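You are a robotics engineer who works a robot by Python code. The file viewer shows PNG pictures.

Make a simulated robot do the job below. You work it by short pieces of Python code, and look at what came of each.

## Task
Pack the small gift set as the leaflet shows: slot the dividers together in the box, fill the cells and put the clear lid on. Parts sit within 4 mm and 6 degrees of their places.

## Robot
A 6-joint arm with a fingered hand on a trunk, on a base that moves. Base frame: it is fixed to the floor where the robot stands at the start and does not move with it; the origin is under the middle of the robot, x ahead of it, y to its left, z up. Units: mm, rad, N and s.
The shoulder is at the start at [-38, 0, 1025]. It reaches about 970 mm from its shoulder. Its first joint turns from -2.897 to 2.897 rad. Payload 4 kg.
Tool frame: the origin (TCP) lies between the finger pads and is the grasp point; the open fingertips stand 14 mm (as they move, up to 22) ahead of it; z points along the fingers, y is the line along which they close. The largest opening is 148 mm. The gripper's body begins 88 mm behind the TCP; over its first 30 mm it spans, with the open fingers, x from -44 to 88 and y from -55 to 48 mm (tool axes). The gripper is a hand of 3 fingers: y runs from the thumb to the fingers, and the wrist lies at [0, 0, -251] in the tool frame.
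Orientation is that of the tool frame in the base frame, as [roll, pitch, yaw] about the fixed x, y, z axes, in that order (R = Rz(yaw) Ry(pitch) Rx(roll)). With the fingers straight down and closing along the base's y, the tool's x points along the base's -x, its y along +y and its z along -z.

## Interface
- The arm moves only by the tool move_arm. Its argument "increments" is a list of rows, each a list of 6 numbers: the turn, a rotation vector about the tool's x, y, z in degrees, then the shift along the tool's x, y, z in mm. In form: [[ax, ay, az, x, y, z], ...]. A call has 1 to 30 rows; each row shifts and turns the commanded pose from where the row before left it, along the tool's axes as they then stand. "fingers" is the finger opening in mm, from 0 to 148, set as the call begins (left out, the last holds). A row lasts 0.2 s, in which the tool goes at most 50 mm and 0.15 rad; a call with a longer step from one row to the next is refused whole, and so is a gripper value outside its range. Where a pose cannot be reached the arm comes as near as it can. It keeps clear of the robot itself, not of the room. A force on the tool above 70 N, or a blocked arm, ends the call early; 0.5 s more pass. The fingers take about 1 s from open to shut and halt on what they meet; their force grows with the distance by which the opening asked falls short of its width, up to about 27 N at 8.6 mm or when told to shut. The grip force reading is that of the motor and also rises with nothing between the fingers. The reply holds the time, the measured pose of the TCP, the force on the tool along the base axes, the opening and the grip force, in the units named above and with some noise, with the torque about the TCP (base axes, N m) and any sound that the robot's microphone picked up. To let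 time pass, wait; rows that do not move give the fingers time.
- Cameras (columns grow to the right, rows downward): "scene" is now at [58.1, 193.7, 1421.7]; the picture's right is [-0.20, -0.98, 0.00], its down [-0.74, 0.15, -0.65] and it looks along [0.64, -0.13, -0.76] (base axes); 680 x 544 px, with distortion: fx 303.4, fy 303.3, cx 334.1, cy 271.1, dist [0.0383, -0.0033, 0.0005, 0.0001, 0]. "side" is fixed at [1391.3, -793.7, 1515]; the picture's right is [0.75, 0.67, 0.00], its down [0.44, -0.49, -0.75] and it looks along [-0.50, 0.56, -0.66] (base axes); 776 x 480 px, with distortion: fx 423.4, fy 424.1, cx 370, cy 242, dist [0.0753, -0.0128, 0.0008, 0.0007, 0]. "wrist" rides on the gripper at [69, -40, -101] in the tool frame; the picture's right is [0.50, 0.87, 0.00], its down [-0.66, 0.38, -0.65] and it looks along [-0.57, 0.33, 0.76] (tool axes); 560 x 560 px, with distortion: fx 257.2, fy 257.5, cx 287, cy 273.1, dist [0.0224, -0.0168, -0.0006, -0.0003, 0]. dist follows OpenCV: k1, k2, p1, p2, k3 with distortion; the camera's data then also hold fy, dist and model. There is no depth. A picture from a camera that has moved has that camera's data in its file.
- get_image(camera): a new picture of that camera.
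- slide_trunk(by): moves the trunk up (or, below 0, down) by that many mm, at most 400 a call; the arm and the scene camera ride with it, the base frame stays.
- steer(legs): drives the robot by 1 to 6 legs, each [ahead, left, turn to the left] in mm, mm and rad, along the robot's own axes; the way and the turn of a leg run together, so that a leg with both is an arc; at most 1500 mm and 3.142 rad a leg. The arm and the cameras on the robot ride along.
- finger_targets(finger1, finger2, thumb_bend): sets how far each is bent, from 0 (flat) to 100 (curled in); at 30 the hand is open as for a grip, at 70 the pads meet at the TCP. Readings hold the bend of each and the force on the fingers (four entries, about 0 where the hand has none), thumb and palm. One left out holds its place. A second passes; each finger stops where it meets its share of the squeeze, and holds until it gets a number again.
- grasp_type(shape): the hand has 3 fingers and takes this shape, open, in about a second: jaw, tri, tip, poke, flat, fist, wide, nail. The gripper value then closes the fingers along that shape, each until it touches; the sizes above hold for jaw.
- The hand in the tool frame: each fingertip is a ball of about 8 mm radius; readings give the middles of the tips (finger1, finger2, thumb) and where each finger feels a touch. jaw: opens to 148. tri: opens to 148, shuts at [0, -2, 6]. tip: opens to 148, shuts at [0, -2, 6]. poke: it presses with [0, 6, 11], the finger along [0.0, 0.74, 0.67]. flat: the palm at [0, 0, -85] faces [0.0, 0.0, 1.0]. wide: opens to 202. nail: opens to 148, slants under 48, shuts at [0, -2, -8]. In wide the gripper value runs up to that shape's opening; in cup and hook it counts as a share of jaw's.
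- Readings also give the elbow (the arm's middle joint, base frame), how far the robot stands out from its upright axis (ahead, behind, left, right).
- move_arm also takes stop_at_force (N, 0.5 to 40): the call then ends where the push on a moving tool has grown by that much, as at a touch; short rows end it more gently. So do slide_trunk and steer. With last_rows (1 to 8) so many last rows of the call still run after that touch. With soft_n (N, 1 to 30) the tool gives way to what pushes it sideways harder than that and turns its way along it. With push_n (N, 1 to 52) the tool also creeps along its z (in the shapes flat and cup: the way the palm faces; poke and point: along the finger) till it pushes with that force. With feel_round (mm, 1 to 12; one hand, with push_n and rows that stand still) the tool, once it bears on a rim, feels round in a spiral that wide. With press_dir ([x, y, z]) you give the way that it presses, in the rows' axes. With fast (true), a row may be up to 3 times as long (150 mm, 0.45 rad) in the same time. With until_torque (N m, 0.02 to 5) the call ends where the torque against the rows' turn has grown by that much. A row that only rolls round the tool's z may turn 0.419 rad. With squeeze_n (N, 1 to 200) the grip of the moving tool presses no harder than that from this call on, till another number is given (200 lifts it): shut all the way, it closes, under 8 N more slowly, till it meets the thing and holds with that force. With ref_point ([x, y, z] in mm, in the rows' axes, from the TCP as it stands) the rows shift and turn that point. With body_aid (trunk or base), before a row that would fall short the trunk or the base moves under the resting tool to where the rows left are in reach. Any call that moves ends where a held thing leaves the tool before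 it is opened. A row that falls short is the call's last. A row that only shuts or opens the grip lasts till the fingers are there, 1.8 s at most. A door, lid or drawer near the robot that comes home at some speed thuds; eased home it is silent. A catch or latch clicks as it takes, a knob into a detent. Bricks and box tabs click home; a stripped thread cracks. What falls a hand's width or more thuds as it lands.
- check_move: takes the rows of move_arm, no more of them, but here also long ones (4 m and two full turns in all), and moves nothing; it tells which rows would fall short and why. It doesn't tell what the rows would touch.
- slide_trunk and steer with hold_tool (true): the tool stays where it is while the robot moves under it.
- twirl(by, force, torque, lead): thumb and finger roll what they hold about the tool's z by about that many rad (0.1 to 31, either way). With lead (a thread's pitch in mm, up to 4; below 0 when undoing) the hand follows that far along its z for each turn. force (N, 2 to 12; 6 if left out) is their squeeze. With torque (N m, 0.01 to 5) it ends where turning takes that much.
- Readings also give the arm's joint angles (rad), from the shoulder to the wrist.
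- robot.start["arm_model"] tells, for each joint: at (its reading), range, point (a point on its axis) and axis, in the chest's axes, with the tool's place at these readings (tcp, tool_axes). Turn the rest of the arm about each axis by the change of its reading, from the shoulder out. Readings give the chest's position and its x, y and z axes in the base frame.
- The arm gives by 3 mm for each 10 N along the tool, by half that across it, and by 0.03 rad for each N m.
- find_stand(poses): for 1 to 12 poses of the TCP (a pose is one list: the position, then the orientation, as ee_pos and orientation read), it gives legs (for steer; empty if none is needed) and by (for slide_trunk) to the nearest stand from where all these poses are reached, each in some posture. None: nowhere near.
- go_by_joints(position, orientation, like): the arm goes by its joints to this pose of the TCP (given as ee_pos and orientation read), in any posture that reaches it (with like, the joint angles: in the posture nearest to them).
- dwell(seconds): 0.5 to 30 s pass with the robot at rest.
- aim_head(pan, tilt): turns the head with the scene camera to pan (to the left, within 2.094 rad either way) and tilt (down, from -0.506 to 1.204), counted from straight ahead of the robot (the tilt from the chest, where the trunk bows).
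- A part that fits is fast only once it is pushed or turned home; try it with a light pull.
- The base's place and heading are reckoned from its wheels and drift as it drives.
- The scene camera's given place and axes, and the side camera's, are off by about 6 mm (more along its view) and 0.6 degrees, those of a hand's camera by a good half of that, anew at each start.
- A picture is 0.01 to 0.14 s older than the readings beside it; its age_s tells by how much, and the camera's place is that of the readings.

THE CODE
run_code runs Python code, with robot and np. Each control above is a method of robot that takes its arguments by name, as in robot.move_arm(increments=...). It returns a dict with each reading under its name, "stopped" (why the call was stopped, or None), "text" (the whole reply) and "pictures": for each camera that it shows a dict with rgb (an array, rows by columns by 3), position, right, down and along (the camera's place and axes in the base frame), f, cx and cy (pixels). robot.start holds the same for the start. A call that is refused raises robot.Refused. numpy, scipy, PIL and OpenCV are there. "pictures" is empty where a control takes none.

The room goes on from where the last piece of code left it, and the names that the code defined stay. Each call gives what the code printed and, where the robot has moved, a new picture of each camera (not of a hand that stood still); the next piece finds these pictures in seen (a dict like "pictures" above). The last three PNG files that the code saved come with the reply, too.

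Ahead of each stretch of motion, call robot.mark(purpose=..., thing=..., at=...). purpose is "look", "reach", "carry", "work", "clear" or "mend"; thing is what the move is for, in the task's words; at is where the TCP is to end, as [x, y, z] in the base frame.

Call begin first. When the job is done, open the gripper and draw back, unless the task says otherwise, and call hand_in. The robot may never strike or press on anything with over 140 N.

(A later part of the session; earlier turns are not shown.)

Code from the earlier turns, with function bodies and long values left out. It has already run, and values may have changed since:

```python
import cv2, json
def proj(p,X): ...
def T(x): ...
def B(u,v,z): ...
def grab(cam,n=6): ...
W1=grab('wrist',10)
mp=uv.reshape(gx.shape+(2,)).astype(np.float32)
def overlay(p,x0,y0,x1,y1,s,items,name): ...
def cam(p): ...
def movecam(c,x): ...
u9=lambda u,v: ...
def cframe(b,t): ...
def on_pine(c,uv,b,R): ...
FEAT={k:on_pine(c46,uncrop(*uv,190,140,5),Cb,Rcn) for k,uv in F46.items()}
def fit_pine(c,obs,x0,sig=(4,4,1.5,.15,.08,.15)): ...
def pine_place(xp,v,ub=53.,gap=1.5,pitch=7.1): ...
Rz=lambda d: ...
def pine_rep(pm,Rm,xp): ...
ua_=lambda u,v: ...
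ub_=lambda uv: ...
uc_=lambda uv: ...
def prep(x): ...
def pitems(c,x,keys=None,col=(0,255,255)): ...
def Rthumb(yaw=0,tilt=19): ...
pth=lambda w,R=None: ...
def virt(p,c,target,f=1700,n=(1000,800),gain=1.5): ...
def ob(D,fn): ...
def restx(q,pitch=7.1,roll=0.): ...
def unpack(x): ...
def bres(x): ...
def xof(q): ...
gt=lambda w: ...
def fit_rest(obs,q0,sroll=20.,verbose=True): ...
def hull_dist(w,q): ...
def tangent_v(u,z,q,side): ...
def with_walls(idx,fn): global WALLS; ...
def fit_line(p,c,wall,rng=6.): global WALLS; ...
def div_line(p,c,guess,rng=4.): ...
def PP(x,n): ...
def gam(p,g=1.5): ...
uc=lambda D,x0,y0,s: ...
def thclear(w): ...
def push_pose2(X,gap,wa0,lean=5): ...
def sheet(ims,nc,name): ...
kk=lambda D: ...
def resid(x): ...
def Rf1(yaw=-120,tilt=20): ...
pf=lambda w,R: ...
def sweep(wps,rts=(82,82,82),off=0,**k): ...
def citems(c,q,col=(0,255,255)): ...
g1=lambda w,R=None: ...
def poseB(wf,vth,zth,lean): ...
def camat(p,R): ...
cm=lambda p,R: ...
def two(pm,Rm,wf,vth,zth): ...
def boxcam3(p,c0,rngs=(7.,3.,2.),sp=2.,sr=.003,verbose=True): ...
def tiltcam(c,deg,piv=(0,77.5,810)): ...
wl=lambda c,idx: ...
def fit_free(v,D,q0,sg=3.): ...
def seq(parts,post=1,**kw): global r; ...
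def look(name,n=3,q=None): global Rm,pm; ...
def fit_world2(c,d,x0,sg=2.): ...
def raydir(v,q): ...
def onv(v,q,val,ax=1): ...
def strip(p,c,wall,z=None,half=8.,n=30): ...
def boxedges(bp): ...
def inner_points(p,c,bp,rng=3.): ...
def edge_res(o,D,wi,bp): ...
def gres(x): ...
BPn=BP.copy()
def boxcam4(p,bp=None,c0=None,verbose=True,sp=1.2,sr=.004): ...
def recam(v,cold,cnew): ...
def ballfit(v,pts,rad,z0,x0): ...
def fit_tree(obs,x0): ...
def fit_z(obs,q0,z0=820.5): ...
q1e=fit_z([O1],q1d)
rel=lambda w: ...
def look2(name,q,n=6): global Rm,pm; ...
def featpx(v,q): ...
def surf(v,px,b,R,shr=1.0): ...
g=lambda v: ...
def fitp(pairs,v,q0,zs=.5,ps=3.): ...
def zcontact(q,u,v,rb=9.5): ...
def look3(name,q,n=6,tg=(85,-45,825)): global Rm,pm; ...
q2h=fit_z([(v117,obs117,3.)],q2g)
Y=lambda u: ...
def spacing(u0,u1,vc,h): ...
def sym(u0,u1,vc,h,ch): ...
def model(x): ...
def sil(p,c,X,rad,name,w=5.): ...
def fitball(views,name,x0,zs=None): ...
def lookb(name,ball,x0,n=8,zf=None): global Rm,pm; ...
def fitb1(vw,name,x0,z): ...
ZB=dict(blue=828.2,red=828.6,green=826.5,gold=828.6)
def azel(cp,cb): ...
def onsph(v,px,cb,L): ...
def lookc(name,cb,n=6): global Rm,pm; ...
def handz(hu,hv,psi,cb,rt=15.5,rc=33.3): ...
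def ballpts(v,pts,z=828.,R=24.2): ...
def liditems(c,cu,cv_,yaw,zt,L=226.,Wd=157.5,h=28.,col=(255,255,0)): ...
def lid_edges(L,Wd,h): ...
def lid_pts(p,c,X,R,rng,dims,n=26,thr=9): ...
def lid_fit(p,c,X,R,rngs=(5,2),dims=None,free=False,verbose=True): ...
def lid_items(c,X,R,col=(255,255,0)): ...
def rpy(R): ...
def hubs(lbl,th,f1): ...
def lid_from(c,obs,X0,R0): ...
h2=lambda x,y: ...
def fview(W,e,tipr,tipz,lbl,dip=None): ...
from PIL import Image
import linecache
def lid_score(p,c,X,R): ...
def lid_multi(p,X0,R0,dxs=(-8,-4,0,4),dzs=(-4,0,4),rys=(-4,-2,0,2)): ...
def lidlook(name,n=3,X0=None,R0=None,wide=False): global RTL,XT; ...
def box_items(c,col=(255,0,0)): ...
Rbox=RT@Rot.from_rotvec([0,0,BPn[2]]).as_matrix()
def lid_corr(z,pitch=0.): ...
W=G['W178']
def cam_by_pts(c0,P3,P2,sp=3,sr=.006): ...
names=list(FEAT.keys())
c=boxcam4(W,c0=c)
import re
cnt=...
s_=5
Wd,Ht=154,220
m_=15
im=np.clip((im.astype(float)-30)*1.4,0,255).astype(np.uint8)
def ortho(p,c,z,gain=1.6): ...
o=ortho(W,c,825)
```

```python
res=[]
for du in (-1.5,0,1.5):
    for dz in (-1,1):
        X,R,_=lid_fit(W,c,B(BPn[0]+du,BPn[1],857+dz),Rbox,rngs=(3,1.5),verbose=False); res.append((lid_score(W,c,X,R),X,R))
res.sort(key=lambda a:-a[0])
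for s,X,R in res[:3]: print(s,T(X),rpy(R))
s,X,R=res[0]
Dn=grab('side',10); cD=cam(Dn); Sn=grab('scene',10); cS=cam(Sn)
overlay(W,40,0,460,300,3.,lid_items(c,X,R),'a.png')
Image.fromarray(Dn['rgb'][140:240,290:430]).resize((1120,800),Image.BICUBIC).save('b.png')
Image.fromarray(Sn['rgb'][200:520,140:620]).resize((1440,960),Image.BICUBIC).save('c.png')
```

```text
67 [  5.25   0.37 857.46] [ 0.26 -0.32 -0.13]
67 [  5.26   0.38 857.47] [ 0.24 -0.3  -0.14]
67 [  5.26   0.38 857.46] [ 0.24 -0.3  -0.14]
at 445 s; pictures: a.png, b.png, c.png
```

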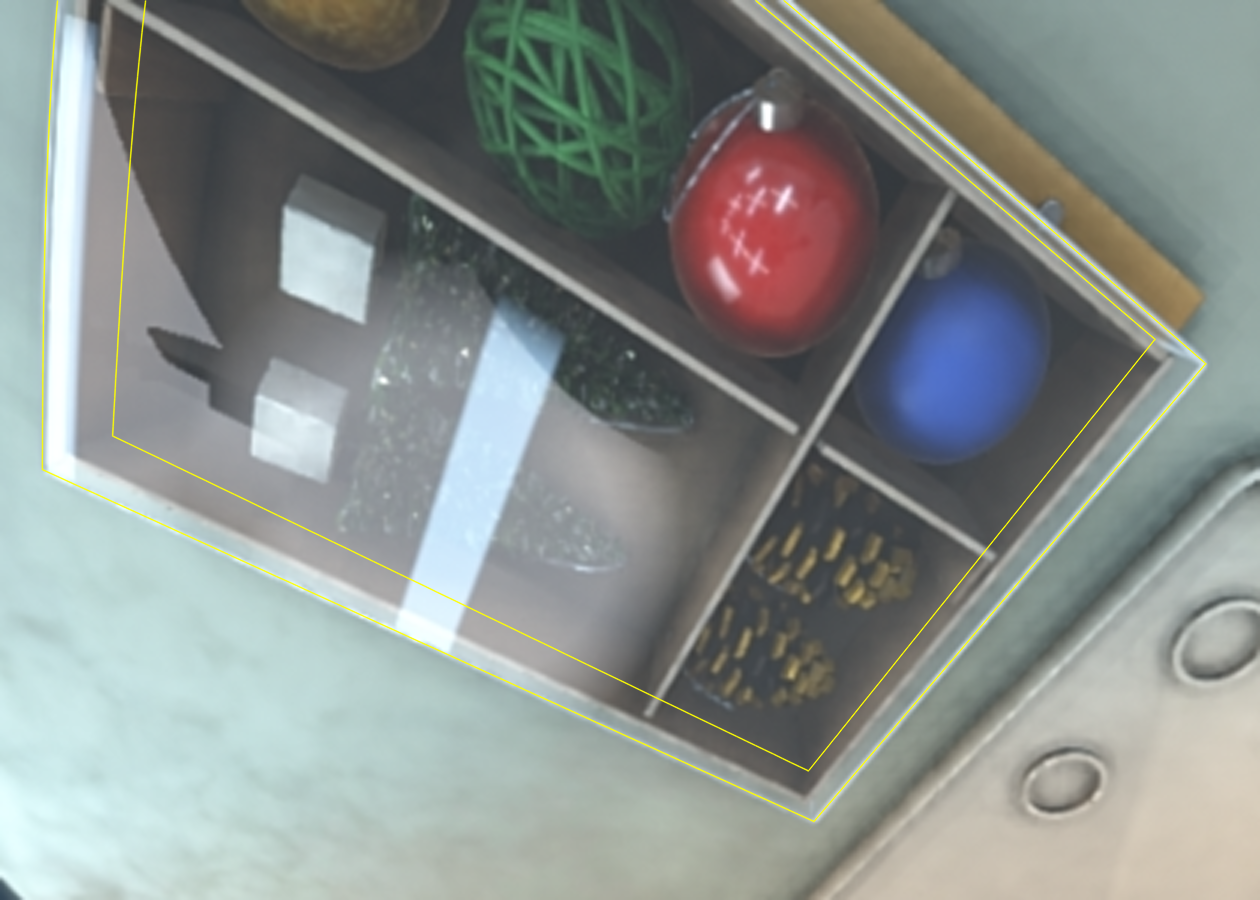

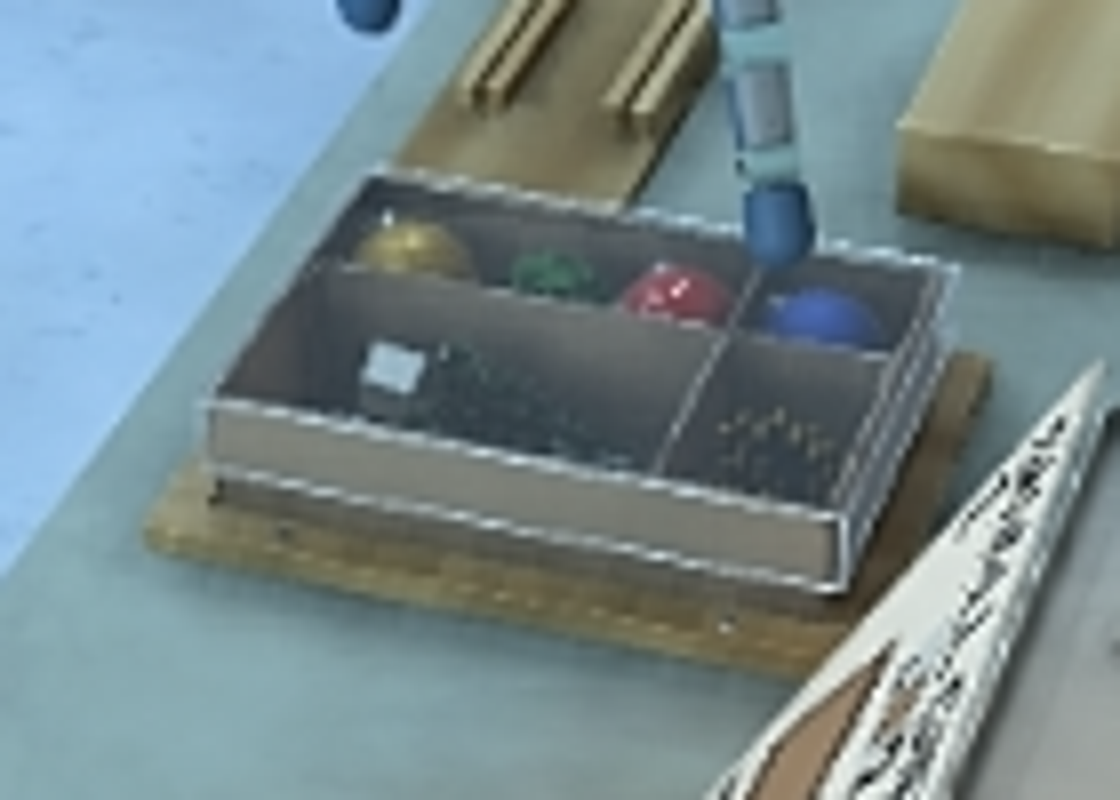

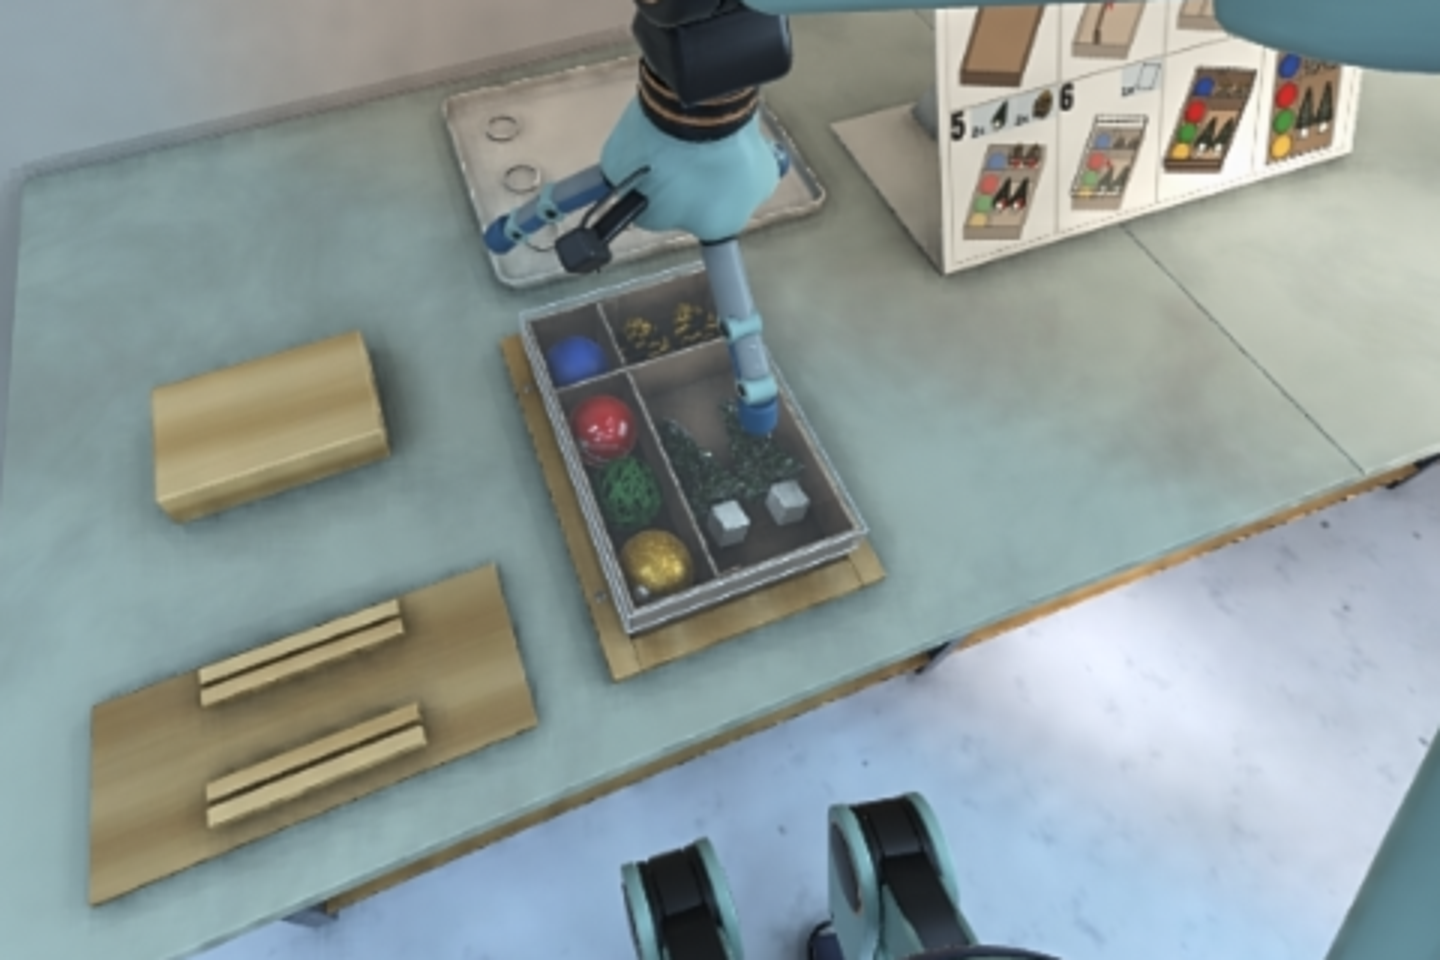

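Request:
hand_in()

```text
Handed in.
```

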